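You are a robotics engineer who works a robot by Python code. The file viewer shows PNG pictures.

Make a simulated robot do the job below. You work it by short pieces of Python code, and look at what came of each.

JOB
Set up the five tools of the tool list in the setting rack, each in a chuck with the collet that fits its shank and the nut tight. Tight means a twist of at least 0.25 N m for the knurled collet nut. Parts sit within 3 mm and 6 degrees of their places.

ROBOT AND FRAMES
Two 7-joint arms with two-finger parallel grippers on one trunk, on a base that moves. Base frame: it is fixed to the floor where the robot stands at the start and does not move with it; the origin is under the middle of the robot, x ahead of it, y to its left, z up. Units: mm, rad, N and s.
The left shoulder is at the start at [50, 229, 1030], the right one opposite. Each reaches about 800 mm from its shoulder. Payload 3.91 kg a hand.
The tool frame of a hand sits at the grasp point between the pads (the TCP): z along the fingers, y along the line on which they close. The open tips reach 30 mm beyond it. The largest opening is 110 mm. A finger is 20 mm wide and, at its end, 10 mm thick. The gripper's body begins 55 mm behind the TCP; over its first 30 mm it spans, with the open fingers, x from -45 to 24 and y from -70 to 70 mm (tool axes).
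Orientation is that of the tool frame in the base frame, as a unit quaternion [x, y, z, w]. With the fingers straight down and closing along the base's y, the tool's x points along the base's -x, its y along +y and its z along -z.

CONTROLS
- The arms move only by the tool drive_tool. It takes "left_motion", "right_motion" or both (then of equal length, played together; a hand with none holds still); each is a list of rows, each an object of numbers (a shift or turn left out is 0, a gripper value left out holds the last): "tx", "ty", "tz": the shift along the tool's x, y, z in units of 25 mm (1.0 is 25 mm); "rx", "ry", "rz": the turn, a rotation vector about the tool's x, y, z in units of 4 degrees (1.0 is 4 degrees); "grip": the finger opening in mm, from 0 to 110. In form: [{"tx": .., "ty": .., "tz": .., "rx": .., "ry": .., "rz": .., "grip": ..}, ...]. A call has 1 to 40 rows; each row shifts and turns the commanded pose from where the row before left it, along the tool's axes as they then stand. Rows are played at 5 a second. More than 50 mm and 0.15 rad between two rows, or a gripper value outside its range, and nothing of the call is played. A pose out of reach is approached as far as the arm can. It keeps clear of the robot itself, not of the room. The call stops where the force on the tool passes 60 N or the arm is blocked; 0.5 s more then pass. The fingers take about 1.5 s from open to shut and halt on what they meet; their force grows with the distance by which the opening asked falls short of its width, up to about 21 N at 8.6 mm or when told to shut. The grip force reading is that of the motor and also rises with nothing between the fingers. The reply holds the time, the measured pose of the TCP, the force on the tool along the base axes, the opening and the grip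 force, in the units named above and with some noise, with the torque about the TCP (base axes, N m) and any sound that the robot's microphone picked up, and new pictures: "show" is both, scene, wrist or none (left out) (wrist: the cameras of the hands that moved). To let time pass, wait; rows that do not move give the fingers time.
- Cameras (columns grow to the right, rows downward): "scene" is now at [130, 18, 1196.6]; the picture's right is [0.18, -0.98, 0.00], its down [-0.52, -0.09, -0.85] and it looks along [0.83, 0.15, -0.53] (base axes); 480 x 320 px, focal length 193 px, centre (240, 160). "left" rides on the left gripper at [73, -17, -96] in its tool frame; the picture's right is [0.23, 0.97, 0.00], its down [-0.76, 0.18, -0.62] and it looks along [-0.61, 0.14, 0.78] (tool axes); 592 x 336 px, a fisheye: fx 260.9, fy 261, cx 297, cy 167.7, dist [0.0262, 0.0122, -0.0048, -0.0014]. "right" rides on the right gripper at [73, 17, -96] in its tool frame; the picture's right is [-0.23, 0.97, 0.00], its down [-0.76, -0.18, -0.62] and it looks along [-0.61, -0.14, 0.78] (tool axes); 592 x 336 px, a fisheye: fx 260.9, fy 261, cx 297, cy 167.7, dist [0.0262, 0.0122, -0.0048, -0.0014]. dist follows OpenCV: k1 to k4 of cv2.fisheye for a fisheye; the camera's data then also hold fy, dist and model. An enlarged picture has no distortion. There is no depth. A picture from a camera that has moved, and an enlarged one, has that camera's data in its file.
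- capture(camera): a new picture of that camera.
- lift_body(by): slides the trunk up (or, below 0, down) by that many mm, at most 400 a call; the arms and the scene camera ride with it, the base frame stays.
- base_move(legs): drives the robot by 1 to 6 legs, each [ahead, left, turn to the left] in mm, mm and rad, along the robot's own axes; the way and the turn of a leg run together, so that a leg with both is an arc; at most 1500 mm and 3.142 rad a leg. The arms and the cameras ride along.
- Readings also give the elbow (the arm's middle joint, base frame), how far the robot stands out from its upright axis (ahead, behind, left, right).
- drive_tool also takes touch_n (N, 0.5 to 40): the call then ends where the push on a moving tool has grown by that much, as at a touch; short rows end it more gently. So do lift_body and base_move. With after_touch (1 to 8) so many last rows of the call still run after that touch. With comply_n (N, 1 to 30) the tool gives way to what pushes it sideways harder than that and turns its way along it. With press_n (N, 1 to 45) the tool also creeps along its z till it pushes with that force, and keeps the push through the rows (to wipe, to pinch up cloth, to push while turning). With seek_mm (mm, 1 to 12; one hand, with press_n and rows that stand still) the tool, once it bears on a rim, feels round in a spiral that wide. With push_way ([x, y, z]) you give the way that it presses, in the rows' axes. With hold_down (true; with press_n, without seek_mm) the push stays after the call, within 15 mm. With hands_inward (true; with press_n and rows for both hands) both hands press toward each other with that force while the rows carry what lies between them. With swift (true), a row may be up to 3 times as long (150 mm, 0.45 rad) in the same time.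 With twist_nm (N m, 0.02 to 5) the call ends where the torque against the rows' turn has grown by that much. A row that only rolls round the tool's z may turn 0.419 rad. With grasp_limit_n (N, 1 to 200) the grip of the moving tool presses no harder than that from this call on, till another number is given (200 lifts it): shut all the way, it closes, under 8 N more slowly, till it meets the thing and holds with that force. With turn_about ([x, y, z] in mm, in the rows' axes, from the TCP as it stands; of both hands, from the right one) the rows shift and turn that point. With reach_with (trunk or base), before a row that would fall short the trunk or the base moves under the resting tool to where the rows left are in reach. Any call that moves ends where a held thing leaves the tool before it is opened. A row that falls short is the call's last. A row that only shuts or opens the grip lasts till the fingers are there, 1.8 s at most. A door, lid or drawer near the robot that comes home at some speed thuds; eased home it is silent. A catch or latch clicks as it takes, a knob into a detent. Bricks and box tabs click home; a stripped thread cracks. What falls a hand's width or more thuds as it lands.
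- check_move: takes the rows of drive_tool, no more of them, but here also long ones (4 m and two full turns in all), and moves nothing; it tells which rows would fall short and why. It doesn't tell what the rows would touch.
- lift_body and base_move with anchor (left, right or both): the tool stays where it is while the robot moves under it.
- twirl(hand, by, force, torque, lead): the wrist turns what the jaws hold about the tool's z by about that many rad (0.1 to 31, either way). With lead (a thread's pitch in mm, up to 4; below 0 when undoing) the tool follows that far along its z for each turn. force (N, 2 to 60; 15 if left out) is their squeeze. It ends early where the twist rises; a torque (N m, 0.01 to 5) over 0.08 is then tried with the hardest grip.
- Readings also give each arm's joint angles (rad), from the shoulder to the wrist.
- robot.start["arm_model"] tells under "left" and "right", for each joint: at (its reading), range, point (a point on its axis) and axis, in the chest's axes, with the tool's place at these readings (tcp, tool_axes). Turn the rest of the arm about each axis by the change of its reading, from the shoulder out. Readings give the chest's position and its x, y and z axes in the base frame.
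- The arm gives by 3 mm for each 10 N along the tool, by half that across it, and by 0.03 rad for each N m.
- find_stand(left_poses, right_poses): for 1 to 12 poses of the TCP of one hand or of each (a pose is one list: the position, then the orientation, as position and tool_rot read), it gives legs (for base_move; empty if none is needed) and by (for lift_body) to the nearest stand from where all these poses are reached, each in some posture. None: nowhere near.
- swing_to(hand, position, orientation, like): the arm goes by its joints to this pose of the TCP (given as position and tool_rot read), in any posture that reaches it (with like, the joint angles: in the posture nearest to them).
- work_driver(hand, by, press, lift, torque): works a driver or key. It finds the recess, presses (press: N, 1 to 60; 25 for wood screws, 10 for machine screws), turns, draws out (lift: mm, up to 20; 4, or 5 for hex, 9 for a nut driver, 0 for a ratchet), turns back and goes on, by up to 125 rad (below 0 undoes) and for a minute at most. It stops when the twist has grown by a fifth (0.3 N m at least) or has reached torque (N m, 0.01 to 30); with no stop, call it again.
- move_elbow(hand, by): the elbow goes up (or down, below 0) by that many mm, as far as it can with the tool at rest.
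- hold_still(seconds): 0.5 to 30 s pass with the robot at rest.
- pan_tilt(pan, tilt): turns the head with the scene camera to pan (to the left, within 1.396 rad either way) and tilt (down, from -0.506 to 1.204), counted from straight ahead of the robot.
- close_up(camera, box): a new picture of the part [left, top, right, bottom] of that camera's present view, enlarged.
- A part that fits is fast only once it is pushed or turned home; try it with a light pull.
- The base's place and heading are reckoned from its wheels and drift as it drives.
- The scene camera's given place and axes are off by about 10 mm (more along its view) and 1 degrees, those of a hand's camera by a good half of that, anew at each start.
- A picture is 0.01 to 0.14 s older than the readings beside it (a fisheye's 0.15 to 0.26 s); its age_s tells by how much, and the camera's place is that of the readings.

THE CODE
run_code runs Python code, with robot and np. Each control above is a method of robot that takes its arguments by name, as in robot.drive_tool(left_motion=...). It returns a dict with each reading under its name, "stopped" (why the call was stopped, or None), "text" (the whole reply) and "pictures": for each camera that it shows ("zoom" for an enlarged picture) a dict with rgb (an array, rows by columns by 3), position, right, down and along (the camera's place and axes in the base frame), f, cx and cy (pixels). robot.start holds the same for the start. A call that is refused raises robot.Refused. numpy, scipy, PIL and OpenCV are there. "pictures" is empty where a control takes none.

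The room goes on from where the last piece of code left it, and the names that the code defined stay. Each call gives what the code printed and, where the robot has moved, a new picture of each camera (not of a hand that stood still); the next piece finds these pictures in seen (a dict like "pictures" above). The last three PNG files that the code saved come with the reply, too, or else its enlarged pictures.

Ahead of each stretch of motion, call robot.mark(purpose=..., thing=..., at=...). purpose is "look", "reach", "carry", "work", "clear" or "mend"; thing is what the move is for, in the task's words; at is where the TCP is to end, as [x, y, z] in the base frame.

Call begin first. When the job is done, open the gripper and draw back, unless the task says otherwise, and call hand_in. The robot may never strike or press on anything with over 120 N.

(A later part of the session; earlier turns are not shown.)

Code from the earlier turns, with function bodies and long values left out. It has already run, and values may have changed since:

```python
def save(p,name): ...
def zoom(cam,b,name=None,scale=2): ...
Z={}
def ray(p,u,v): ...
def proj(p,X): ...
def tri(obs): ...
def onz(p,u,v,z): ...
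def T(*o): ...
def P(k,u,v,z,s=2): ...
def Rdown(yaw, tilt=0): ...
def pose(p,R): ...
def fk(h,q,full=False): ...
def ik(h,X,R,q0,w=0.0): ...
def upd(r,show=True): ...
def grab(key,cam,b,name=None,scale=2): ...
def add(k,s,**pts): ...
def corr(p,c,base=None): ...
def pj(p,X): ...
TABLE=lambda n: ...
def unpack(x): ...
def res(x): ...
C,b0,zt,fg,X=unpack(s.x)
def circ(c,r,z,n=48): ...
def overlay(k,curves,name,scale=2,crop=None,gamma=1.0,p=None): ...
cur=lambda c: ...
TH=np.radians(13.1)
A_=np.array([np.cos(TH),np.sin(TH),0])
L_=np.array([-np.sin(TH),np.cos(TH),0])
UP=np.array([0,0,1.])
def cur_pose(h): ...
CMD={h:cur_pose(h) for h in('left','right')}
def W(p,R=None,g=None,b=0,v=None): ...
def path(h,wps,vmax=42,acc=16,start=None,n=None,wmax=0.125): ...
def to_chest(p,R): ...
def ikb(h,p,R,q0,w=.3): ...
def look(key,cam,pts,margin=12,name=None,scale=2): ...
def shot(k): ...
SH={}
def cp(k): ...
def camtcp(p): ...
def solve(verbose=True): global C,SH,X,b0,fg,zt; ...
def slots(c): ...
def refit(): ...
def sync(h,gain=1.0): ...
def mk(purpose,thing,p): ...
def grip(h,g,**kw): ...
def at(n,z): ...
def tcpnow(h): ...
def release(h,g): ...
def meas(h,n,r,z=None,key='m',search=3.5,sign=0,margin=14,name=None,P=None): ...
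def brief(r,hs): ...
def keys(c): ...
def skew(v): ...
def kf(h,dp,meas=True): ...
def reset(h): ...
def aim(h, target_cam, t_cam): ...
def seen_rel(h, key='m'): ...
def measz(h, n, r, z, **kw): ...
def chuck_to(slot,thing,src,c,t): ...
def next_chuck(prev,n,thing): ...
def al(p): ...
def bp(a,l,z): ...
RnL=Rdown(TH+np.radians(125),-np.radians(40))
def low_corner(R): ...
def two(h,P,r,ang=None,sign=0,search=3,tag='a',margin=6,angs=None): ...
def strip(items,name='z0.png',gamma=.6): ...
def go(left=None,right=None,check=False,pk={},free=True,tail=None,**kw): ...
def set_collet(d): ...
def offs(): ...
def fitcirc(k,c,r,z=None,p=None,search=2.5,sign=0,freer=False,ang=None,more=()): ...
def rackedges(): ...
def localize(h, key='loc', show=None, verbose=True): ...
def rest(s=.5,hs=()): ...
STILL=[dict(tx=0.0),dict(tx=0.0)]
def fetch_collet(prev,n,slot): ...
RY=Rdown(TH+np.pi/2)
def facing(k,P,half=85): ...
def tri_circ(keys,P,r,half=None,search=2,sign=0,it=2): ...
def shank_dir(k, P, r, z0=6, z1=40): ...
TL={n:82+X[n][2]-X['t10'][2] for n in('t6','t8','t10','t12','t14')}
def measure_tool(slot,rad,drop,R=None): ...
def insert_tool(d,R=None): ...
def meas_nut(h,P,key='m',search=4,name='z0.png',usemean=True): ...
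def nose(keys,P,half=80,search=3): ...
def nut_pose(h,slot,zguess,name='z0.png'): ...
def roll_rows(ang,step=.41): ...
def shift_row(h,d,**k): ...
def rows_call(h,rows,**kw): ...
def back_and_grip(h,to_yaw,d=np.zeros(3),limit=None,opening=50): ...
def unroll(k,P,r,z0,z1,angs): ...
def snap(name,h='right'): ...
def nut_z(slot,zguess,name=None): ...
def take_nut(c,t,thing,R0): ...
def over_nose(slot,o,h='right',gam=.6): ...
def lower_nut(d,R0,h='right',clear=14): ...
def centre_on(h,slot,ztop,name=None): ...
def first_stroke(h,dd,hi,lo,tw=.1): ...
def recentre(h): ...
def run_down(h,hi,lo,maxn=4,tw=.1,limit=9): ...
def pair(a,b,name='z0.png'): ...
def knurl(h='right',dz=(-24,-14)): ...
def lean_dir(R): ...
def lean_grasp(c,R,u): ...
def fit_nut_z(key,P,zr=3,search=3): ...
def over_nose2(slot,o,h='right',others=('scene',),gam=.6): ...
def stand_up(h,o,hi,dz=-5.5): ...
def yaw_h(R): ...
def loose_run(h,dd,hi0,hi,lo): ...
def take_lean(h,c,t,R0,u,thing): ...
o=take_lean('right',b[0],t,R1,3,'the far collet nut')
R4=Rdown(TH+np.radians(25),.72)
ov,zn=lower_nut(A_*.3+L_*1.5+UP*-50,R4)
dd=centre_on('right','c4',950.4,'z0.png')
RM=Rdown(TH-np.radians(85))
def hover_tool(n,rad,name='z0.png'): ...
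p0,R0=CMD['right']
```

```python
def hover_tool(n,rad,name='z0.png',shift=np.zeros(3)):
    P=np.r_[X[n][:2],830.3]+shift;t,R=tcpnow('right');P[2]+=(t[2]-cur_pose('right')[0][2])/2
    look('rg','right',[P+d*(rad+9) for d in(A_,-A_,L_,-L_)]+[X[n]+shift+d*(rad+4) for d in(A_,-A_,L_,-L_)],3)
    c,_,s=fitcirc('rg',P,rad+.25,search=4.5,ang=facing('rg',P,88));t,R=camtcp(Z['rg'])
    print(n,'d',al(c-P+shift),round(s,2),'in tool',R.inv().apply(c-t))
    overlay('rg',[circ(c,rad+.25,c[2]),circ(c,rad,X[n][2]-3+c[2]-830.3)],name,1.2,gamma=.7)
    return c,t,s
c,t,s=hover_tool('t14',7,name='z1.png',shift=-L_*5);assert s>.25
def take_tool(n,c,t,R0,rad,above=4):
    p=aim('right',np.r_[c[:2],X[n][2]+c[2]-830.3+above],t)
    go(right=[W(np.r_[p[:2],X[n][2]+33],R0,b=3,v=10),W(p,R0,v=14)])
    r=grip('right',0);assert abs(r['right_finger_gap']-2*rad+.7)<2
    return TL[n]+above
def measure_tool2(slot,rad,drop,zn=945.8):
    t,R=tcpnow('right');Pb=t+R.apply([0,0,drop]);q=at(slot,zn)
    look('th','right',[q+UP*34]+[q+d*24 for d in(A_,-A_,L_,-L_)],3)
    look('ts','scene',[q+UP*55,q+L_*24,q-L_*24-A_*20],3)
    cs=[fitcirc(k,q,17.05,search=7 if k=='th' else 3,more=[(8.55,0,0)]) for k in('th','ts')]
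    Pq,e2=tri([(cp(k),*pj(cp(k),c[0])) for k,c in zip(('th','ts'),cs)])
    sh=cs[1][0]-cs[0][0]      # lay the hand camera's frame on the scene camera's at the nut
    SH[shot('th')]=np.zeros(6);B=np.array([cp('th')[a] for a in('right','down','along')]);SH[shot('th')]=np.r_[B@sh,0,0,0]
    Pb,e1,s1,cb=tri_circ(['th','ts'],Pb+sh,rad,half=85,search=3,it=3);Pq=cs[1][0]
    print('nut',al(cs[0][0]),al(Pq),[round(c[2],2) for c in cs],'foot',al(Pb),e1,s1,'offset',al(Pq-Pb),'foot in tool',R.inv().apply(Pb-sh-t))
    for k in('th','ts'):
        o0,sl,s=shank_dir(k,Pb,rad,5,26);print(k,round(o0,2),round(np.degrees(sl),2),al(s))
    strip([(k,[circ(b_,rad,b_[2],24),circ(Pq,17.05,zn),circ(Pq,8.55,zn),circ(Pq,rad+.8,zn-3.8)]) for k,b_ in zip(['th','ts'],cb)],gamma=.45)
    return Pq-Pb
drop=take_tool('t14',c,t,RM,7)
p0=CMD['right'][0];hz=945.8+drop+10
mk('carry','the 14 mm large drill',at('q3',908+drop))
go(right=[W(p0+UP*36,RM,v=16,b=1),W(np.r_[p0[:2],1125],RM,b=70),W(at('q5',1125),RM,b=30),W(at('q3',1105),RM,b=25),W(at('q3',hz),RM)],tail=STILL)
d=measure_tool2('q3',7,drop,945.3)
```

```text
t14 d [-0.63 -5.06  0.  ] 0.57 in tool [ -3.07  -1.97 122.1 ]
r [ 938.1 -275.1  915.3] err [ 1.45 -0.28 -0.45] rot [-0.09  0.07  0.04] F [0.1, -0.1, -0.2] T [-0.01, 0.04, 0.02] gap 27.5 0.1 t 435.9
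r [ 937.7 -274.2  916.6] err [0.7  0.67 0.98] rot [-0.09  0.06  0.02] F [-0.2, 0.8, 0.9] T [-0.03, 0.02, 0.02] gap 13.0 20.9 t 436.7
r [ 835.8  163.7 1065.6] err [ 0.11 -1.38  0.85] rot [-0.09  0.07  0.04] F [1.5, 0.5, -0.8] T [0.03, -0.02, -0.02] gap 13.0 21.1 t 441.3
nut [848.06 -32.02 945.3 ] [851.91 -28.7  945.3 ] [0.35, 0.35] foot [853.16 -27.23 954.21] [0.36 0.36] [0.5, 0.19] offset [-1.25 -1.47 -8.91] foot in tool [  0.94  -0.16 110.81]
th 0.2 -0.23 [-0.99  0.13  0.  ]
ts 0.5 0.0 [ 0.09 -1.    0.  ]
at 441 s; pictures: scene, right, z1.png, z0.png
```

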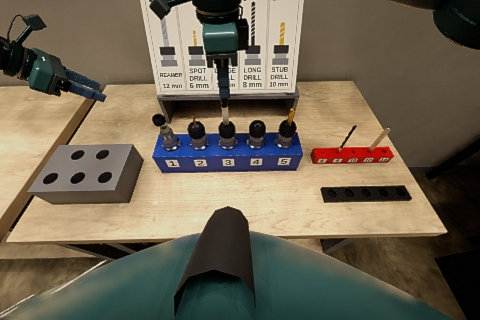

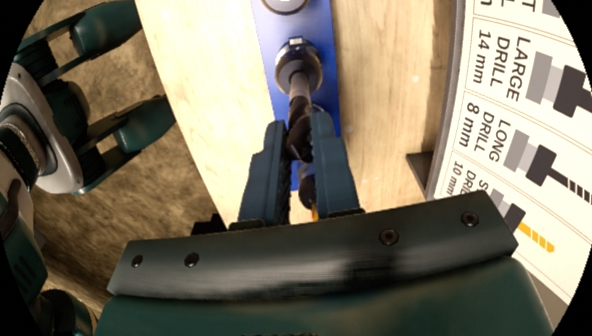

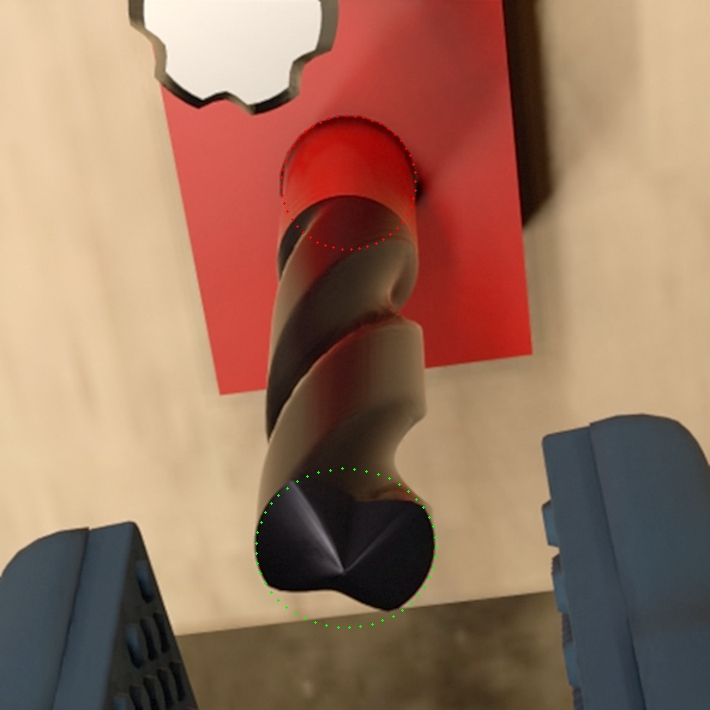

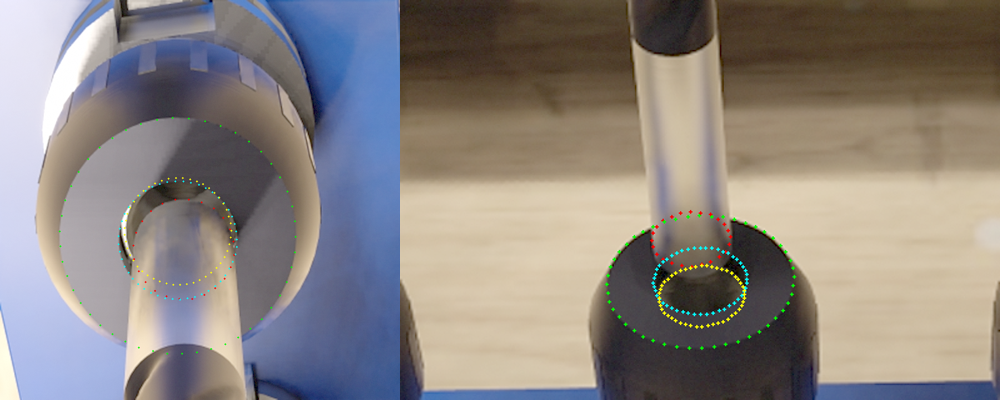

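```python
def insert_tool(d,R=None,deep=46):
    R=R or CMD['right'][1];z0=cur_pose('right')[0][2];tg=aim('right',np.r_[d[:2],0],np.zeros(3))
    r=go(right=[W(np.r_[tg[:2],z0+d[2]+min(7,-d[2]*.5)],R,b=2,v=4),W(np.r_[tg[:2],z0+d[2]-6],R,b=1,v=3),W(np.r_[tg[:2],z0+d[2]-deep],R,v=5)],touch_n=5)
    dep=z0+d[2]-r['right_position'][2];print('depth',dep);return dep
dep=insert_tool(A_*-1.1+L_*-1.1+UP*-8.5,RM)
look('ts','scene',[X['q3']+UP*75,X['q3']+L_*24,X['q3']-L_*24-A_*20],3,'z2.png',2);
```

```text
r [ 833.8  162.6 1018. ] err [-1.13 -0.32  6.9 ] rot [-0.16 -0.03 -0.03] F [0.4, 0.6, 0.1] T [0.05, -0.05, -0.01] gap 13.0 21.5 t 444.5
    ["stopped in row 13 (right hand): the force on the tool changed by as much as was asked; the commanded pose now lies on the row's line, as far along as the tool got"]
depth 39.09999999999991
at 445 s; pictures: scene, right, z2.png
```

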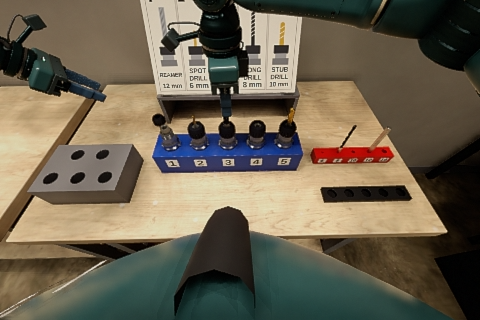

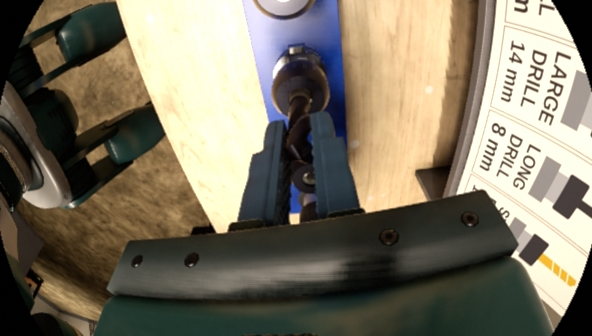

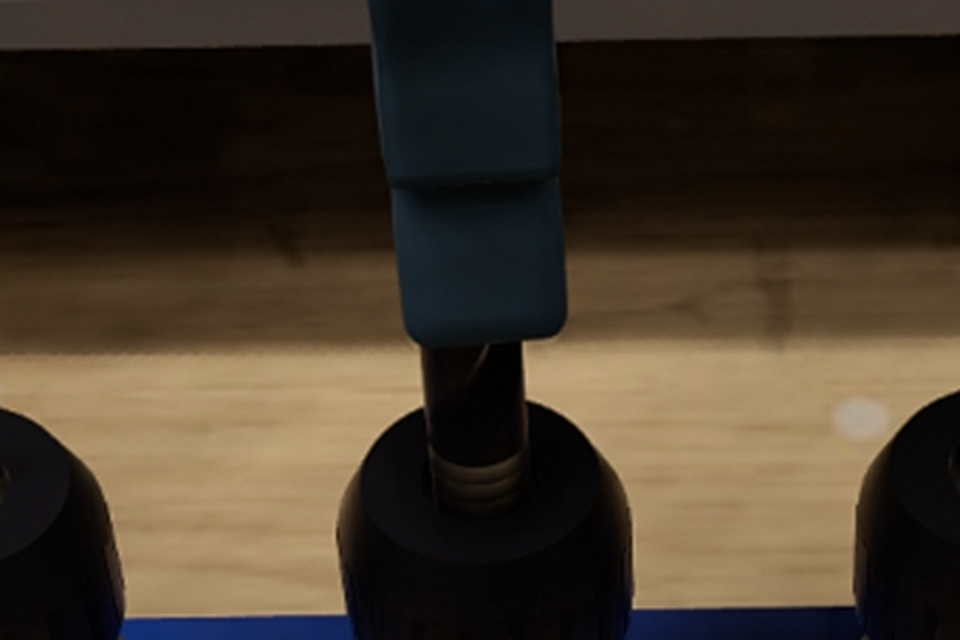

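```python
z_rel=cur_pose('right')[0][2]
mk('work','the collet nut of the large drill',at('c3',961))
rows_call('right',[dict(grip=52)]+[dict(r_,tz=0.0) if False else r_ for r_ in roll_rows(-np.radians(175))]+[dict(tz=.6),dict(tz=.6)]+STILL)
c,t,R,s=meas_nut('right',at('c3',945.3),search=6)
p=aim('right',c,t);p[2]=CMD['right'][0][2]-(cur_pose('right')[0][2]-(z_rel-57));print(al(p-CMD['right'][0]))
```

```text
r [833.7 163.3 989.1] err [-1.23  0.38  1.15] rot [-0.18  0.14  0.14] F [-0.3, -0.6, 0.0] T [-0.02, -0.03, 0.0] gap 52.3 0.1 t 447.9
    yaw 90.1 q [1.607, 0.145, -1.541, 1.433, 1.602, -1.614, -0.305] elbow [ 740.66 -308.91 1163.  ]
nut d [-0.77  2.44  0.  ] score 0.37 in tool [-3.73 -0.5  43.74]
[ -0.09   4.05 -28.1 ]
at 448 s; pictures: scene, right, z0.png
```

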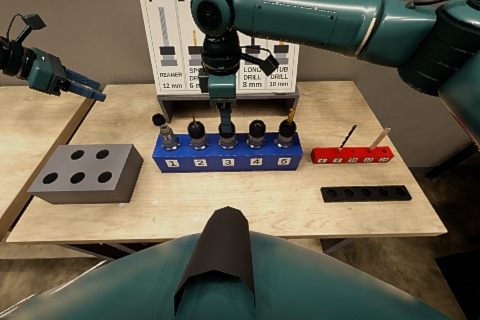

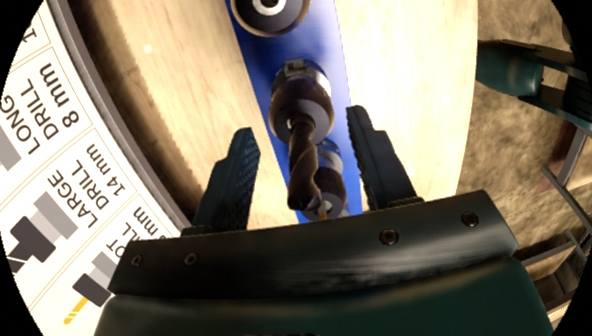

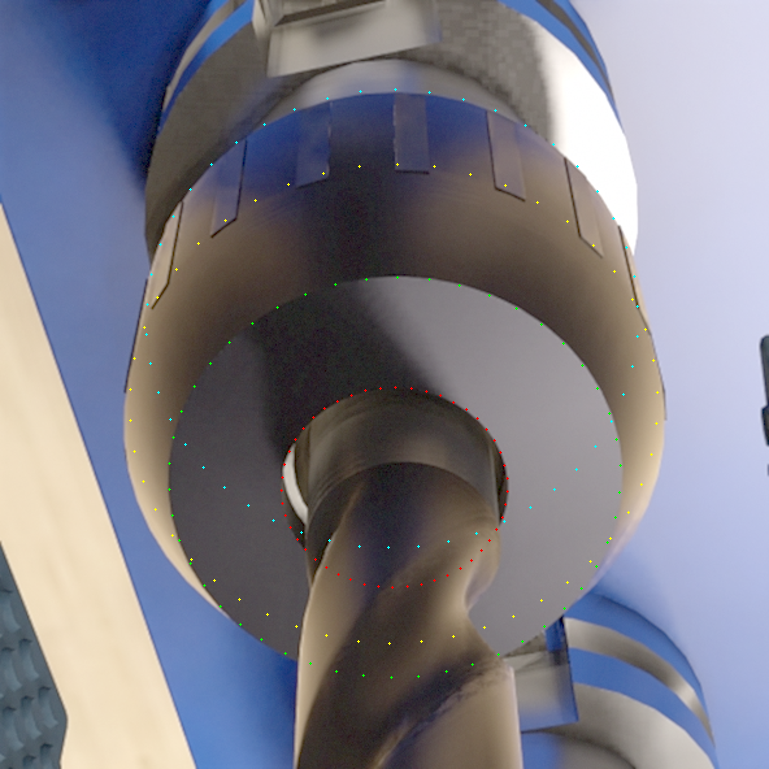

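```python
p=p-L_*1.6
r=go(right=[W(p,RY,v=5)],touch_n=4)
if r['stopped']: rows_call('right',[dict(tz=-.08)])
r=grip('right',0)
a=snap('a')
r=rows_call('right',[shift_row('right',recentre('right'))]+roll_rows(np.radians(100),.15)+STILL+STILL[:1])
b=snap('b');pair(a,b)
```

```text
r [834.  164.8 963.4] err [-0.28 -0.49  3.55] rot [-0.18  0.14 -0.03] F [0.2, 0.6, 0.5] T [0.01, 0.05, 0.03] gap 52.3 0.1 t 449.9
    ["stopped in row 6 (right hand): the force on the tool changed by as much as was asked; the commanded pose now lies on the row's line, as far along as the tool got"]
r [833.8 165.4 965.4] err [-0.56  0.4   0.1 ] rot [-0.18  0.14 -0.03] F [0.1, 0.7, 0.4] T [0.02, -0.02, 0.04] gap 52.3 0.0 t 450.5
    yaw 90.0 q [1.566, 0.138, -1.562, 1.429, 1.566, -1.581, -0.304] elbow [ 740.09 -308.27 1152.4 ]
r [833.8 165.3 965.6] err [-0.56  0.3   0.3 ] rot [-0.18  0.14 -0.03] F [-0.2, 0.2, 0.8] T [0.03, 0.03, 0.02] gap 41.2 20.9 t 451.5
r [834.2 165.1 965.5] err [-0.13  0.07  0.2 ] rot [ 0.   -0.    0.11] F [-1.1, 0.6, -0.2] T [-0.02, -0.01, 0.06] gap 40.8 19.6 t 454.8
    yaw -9.9 q [1.539, 0.141, -1.546, 1.431, 1.538, -1.587, 1.44] elbow [ 741.62 -308.31 1150.6 ]
at 455 s; pictures: scene, right, z0.png
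```

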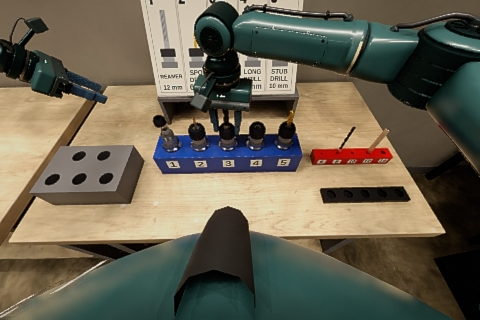

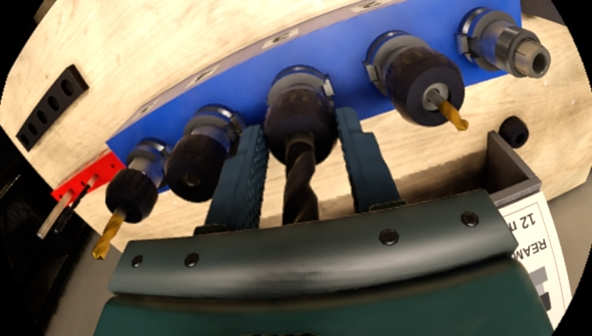

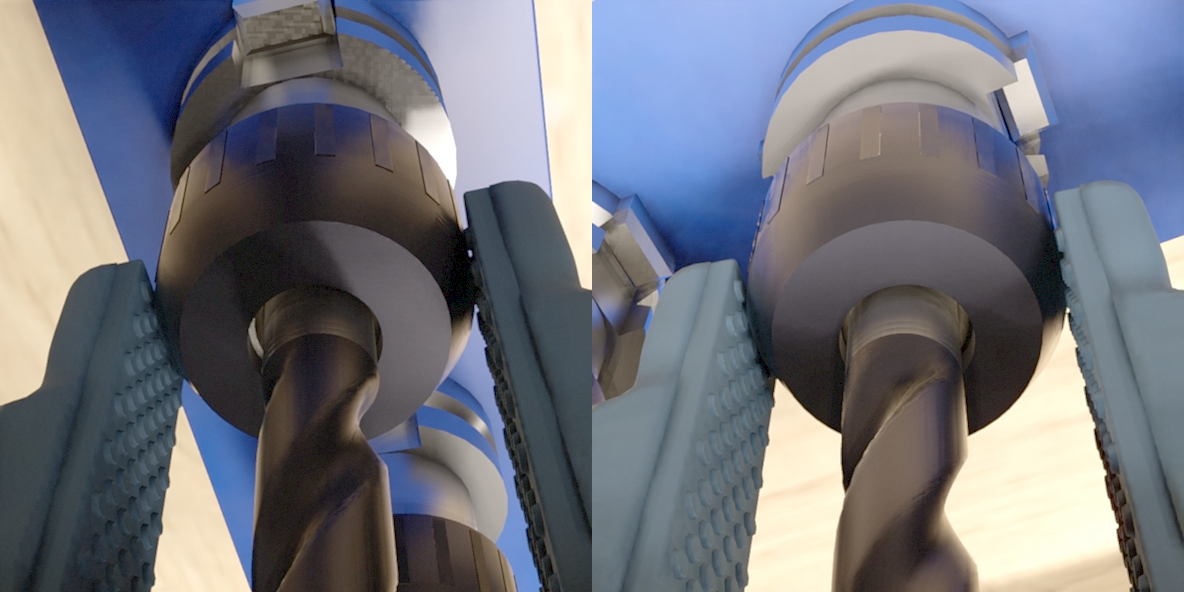

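```python
r=rows_call('right',roll_rows(np.radians(70),.13)+STILL+STILL[:1])
c_=snap('c');pair(b,c_)
```

```text
r [833.8 165.1 965.7] err [-0.53  0.07  0.4 ] rot [ 0.29 -0.19  0.57] F [0.4, 1.3, 0.3] T [0.0, -0.01, 0.24] gap 40.8 20.2 t 457.5
    yaw -79.4 q [1.51, 0.141, -1.513, 1.435, 1.503, -1.609, 2.653] elbow [ 739.49 -308.64 1144.3 ]
at 458 s; pictures: scene, right, z0.png
```

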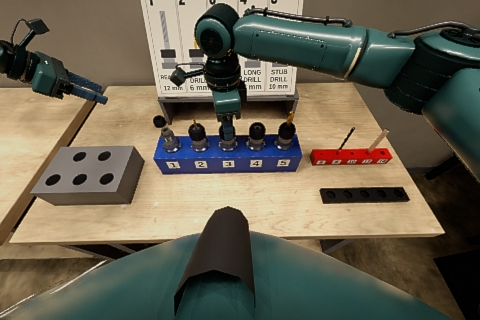

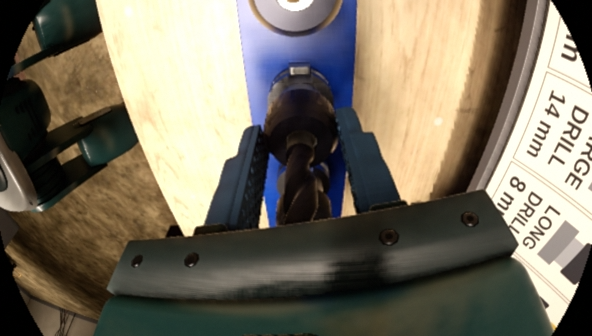

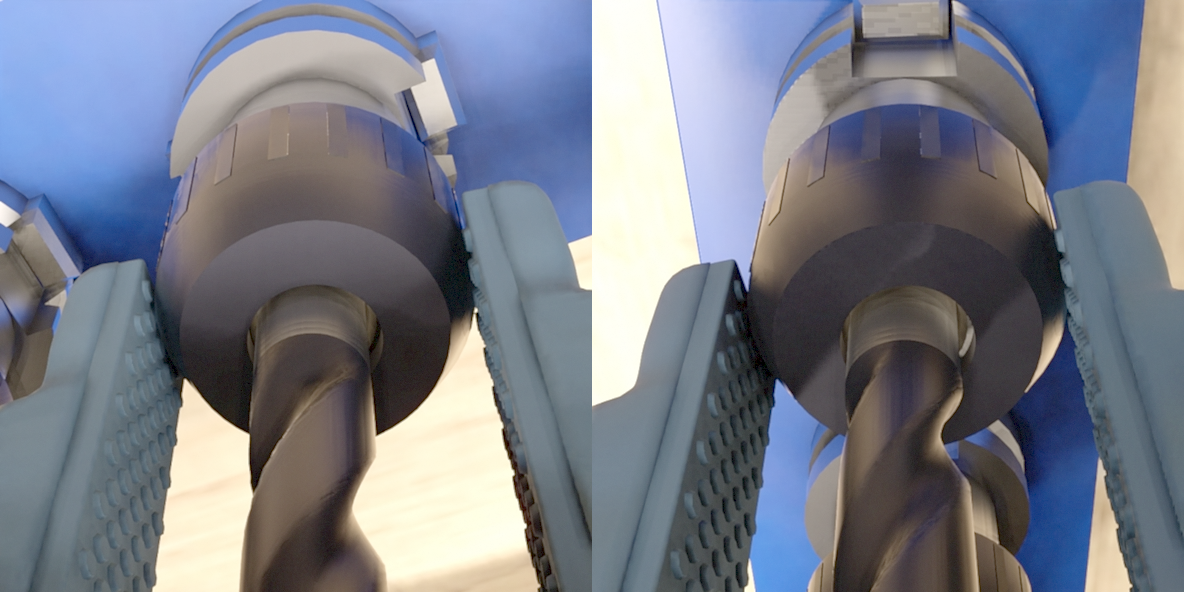

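```python
r=back_and_grip('right',-20,-UP*.5)
a=snap('a')
r=rows_call('right',roll_rows(np.radians(34),.09)+STILL+STILL[:1])
b=snap('b');pair(a,b)
```

```text
r [834.  165.1 965.8] err [-0.33  0.07  1.  ] rot [0.24 0.1  0.36] F [-0.6, 1.9, 0.0] T [0.05, 0.01, -0.04] gap 40.8 20.6 t 460.1
    yaw -19.6 q [1.517, 0.143, -1.536, 1.433, 1.517, -1.588, 1.611] elbow [ 743.22 -311.15 1151.8 ]
r [833.6 165.3 965.6] err [-0.73  0.27  0.8 ] rot [0.19 0.17 0.51] F [0.4, 3.0, 0.2] T [-0.01, 0.01, 0.29] gap 41.4 21.0 t 462.2
    yaw -53.5 q [1.496, 0.143, -1.508, 1.436, 1.491, -1.607, 2.201] elbow [ 741.25 -307.71 1145.7 ]
at 462 s; pictures: scene, right, z0.png
```

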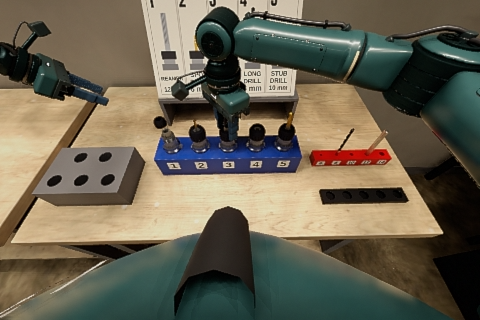

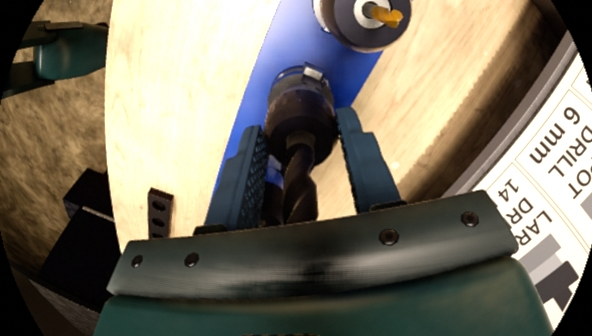

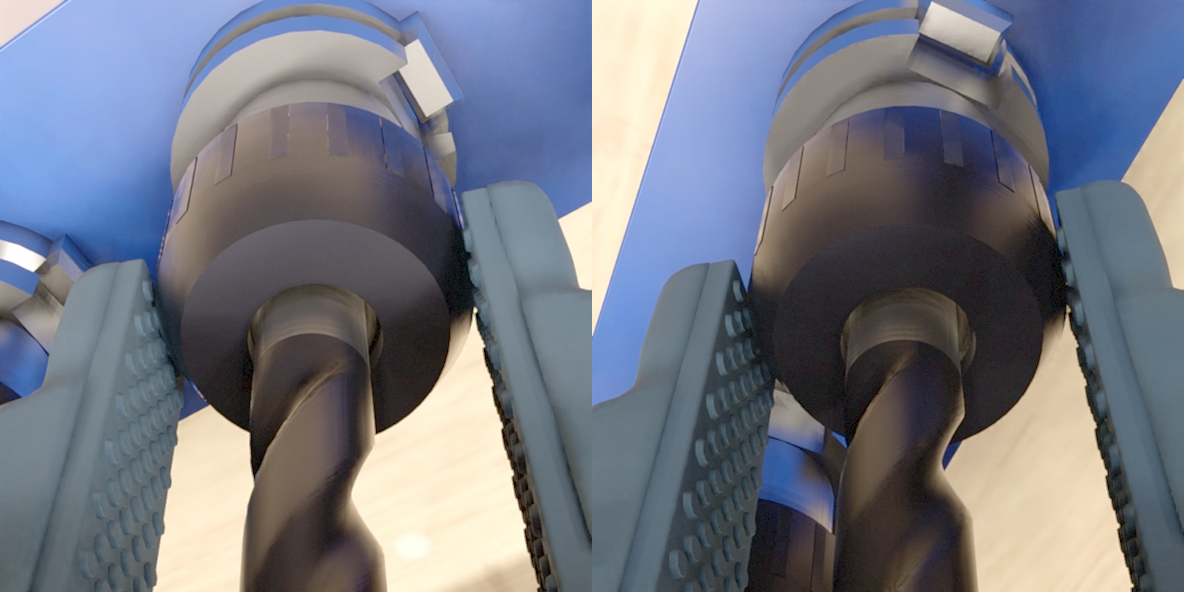

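```python
r=rows_call('right',roll_rows(np.radians(23),.14)+STILL+STILL[:1])
c_=snap('c');pair(b,c_)
```

```text
r [833.4 165.1 965.4] err [-0.93  0.07  0.6 ] rot [ 0.04 -0.16  0.14] F [1.9, 3.5, -0.1] T [0.02, -0.01, 0.29] gap 40.2 21.3 t 463.5
    yaw -76.9 q [1.491, 0.141, -1.506, 1.438, 1.482, -1.611, 2.609] elbow [ 739.93 -307.2  1141.9 ]
at 464 s; pictures: scene, right, z0.png
```

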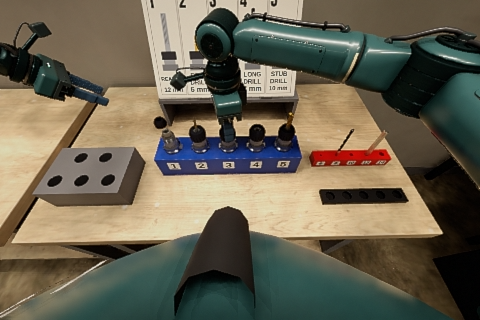

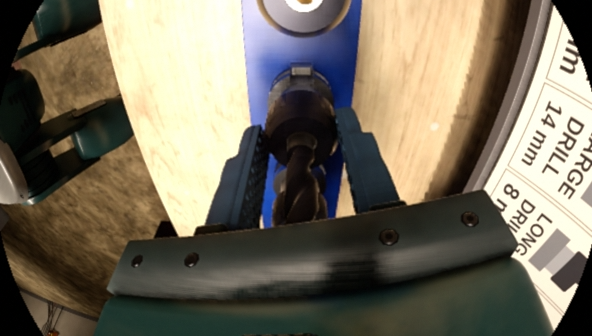

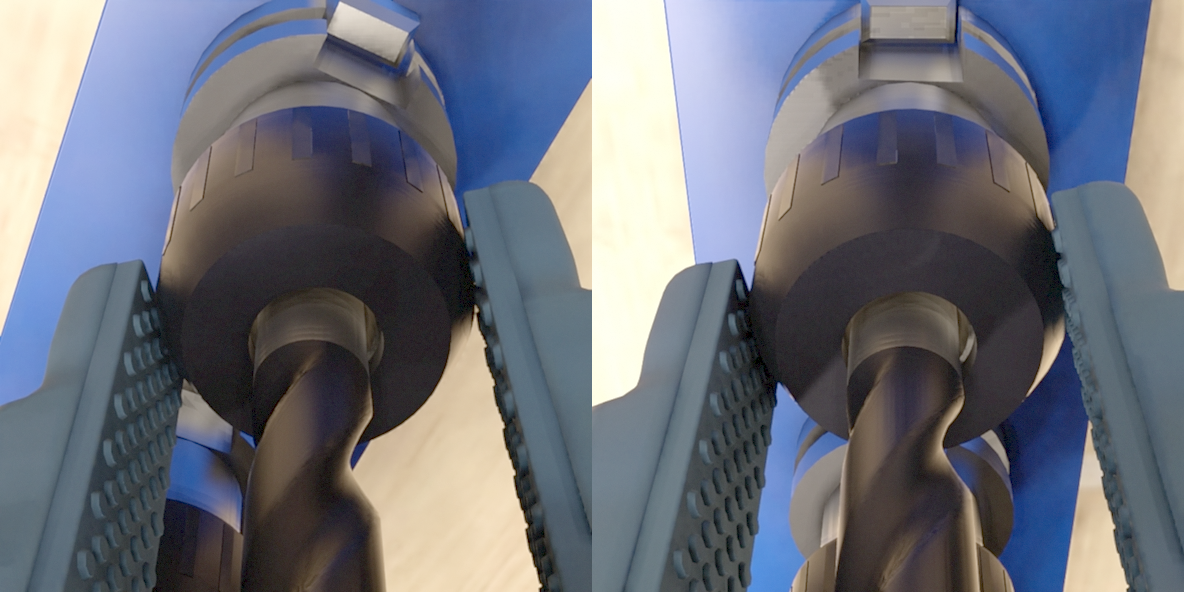

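```python
cardBL=tri([(cp('s_rack'),102/3,28/3),(cp('l_fing'),492/2,728/2)]);print('card BL',al(cardBL[0]),cardBL[1])
o_,d_=ray(cp('l_fing'),447/2,1020/2);l0=al(cardBL[0])[1];lam=(l0-o_@L_)/(d_@L_);print('card edge higher',al(o_+lam*d_))
def box(x0,x1,y0,y1,z0,z1,st=4):
    g=np.stack(np.meshgrid(*[np.linspace(a,b,max(2,int((b-a)/st)+1)) for a,b in((x0,x1),(y0,y1),(z0,z1))],indexing='ij'),-1)
    m=np.zeros(g.shape[:3],bool);m[[0,-1]]=m[:,[0,-1]]=True;m[:,:,[0,-1]]=True;return g[m]
def hand_pts(h,gap):
    sy=-1 if h=='left' else 1;g=gap/2
    parts=dict(tip=np.r_[box(-10,10,g,g+11,8,30,2),box(-10,10,-g-11,-g,8,30,2)],finger=np.r_[box(-11.5,11.5,g,g+17,-55,8,3),box(-11.5,11.5,-g-17,-g,-55,8,3)],
      body=box(-25,25,-70,70,-105,-55),plug=box(-46,-25,-15,45,-105,-72) if False else box(-46,-25,-70,70,-105,-70),wrist=box(-45,45,-45,45,-235,-105,8),cam=box(60,108,sy*20-24,sy*20+24,-132,-82))
    return parts
def d_box(Q,lo,hi): e=np.maximum(np.maximum(np.array(lo)-Q,Q-np.array(hi)),0);return np.linalg.norm(e,axis=1)
def d_cyl(Q,c,r,z1): return np.hypot(np.maximum(np.hypot(Q[:,0]-c[0],Q[:,1]-c[1])-r,0),np.maximum(Q[:,2]-z1,0))
TOOLS={1:None,2:(3,975),3:(7,1014),4:None,5:(5,991)}
def clearance(h,p,R,gap,own=None):
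    out={}
    for nm,pts in hand_pts(h,gap).items():
        Q=(R.apply(pts)+p)@np.array([A_,L_,UP]).T
        ds={'stand':d_box(Q,[1016,-249,790],[1200,192,907]),'card':d_box(Q,[1025,-240,900],[1200,183,1160]),'table':Q[:,2]-797.6,'rack':d_box(Q,[811,-224,790],[892,167,885]),'block':d_box(Q,[718,232,790],[862,434,873])}
        for i in range(1,6):
            c=al(X[f'c{i}'])
            if i!=own: ds[f'nut{i}']=d_cyl(Q,c,21.2,946)
            ds[f'flange{i}']=d_cyl(Q,c,23,899)
            if TOOLS[i]: ds[f'tool{i}']=d_cyl(Q,c,*TOOLS[i])
        k=min(ds,key=lambda k:ds[k].min());out[nm]=(k,round(float(ds[k].min()),1))
    return out
pL=lean_grasp(X['nL'],RnL,3);hovL=pL-RnL.apply([0,0,1])*24+UP*22
print(clearance('left',pL,RnL,54));print(clearance('left',hovL,RnL,54))
for tl in (45,50):
    R_=Rdown(TH+np.radians(125),-np.radians(tl));print(tl,clearance('left',lean_grasp(X['nL'],R_,3),R_,54))
```

```text
card BL [1021.51  188.48  913.4 ] [0.21 0.21]
card edge higher [1078.45  188.48 1070.75]
{'tip': ('table', 3.2), 'finger': ('table', 19.1), 'body': ('stand', 49.6), 'plug': ('block', 37.6), 'wrist': ('block', 55.8), 'cam': ('card', 22.1)}
{'tip': ('stand', 22.4), 'finger': ('stand', 35.2), 'body': ('block', 60.3), 'plug': ('block', 46.2), 'wrist': ('block', 69.2), 'cam': ('card', 35.1)}
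45 {'tip': ('table', 3.2), 'finger': ('table', 17.7), 'body': ('block', 43.4), 'plug': ('block', 32.9), 'wrist': ('block', 46.0), 'cam': ('card', 34.0)}
50 {'tip': ('table', 3.2), 'finger': ('table', 16.2), 'body': ('block', 37.6), 'plug': ('block', 29.7), 'wrist': ('block', 34.9), 'cam': ('card', 47.0)}
at 464 s; pictures: none, as the robot has not moved
```

```python
p0,R0=CMD['right']
mk('clear','the collet nut of the large drill',p0+UP*100);release('right',52)
mk('reach','the collet nut left of the stand',pL)
kf('left',np.zeros(3))
go(left=[W(hovL,RnL,g=54)],right=[W(p0+UP*85,RM,b=1,g=52),W(p0+UP*115,RM,b=25),W(at('t12',1070),RM,b=60,g=25),W(at('t12',968)-L_*4,RM)],tail=STILL)
c,t,R,s=meas_nut('left',X['nL'],search=6);b=fit_nut_z('m',c,search=1.5);print(al(b[0]-X['nL']),b[1:])
look('sh','scene',[X['c5']+UP*90,X['h5'],X['h1']+L_*30],10,'z1.png',2);
```

```text
r [832.4 165.  964.7] err [-1.93 -0.03 -0.1 ] rot [ 0.1  -0.06  0.3 ] F [0.1, -0.2, -0.5] T [0.03, -0.01, 0.01] gap 52.3 0.1 t 464.1
l [924.1 466.2 868.9] err [-0.39 -0.11 -1.71] rot [-0.2   0.03  0.3 ] F [0.1, 0.1, 0.3] T [0.0, 0.01, -0.04] gap 53.7 0.3 t 468.0
r [ 929.1 -233.4  966.5] err [ 0.46  0.27 -1.5 ] rot [ 0.03 -0.16  0.04] F [-0.2, 0.3, 0.6] T [-0.02, -0.03, -0.02] gap 25.3 0.1 t 468.0
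nut d [-2.04  0.94  0.  ] score 0.28 in tool [-5.94  0.69 52.63]
[-2.18  0.68 -2.92] (0.6935756316879739, np.float64(-2.5))
at 468 s; pictures: scene, right, left, z0.png, z1.png
```

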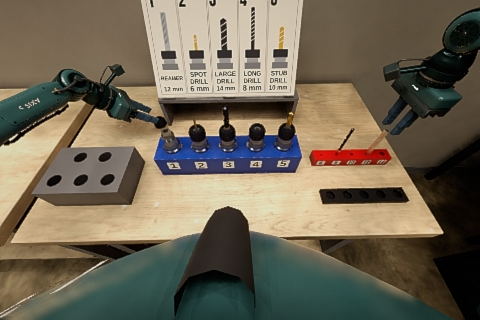

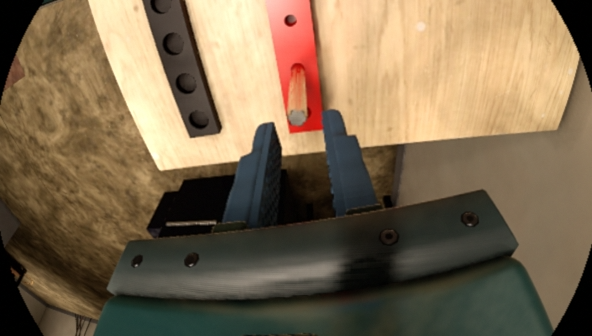

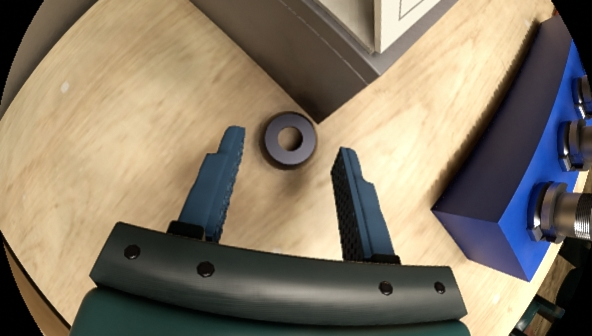

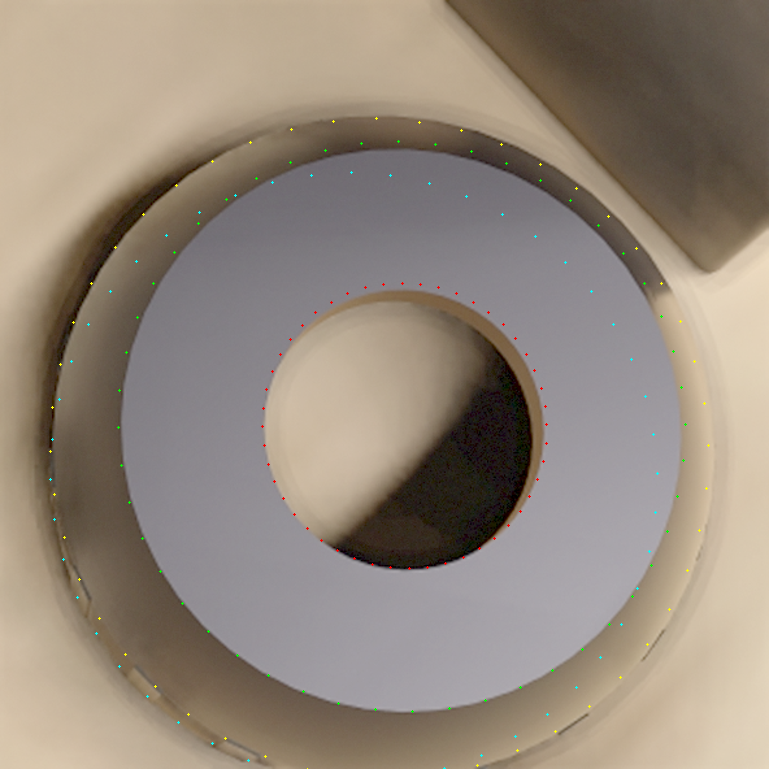

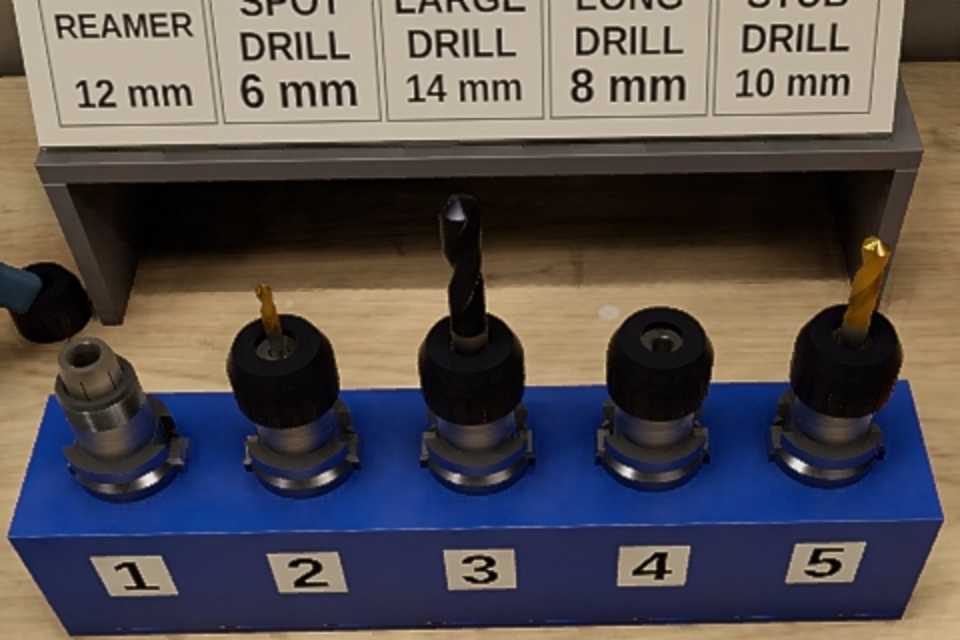

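```python
o=take_lean('left',b[0]+UP*1.4,t,RnL,3,'the collet nut left of the stand')
p0=CMD['left'][0];tg=at('c1',980)-RnL.apply(o)
w=[W(p0+UP*35+lean_dir(RnL)*22,RnL,b=20,v=22),W(bp(940,235,1005),RnL,b=50),W(np.r_[tg[:2],1012],RnL,b=20),W(tg,RnL)]
print(clearance('left',tg-UP*27,RnL,52,own=1))
r=go(left=w,check=True)
if 'every row' in r['text']:
    mk('carry','the collet nut for the reamer',tg-UP*25)
    go(left=w,tail=STILL)
```

```text
l [935.4 455.6 830.6] err [ 0.63 -0.07  0.46] rot [-0.2   0.03  0.3 ] F [-1.1, 0.9, -0.3] T [0.02, -0.02, 0.0] gap 53.7 0.0 t 469.3
l [935.5 455.4 830.6] err [ 0.61 -0.26  0.34] rot [-0.18  0.03  0.28] F [-0.5, -0.1, 0.4] T [-0.02, 0.0, 0.0] gap 41.1 20.4 t 470.3
nut d [-0.29  0.07  0.  ] score 0.28 in tool [ 7.19 -0.34 13.22]
by size [ 5.83  0.05 14.68] (0.8206252688545483, np.float64(-2.0))
{'tip': ('nut2', 27.9), 'finger': ('nut2', 43.4), 'body': ('flange1', 98.6), 'plug': ('rack', 105.3), 'wrist': ('rack', 138.8), 'cam': ('tool2', 123.8)}
11 every row is in reach
l [791.8 320.6 986.7] err [ 0.86 -0.31 -0.8 ] rot [-0.26  0.05  0.16] F [-0.1, -1.5, -0.5] T [-0.01, 0.02, -0.01] gap 41.1 20.8 t 473.5
at 474 s; pictures: scene, left, z0.png
```

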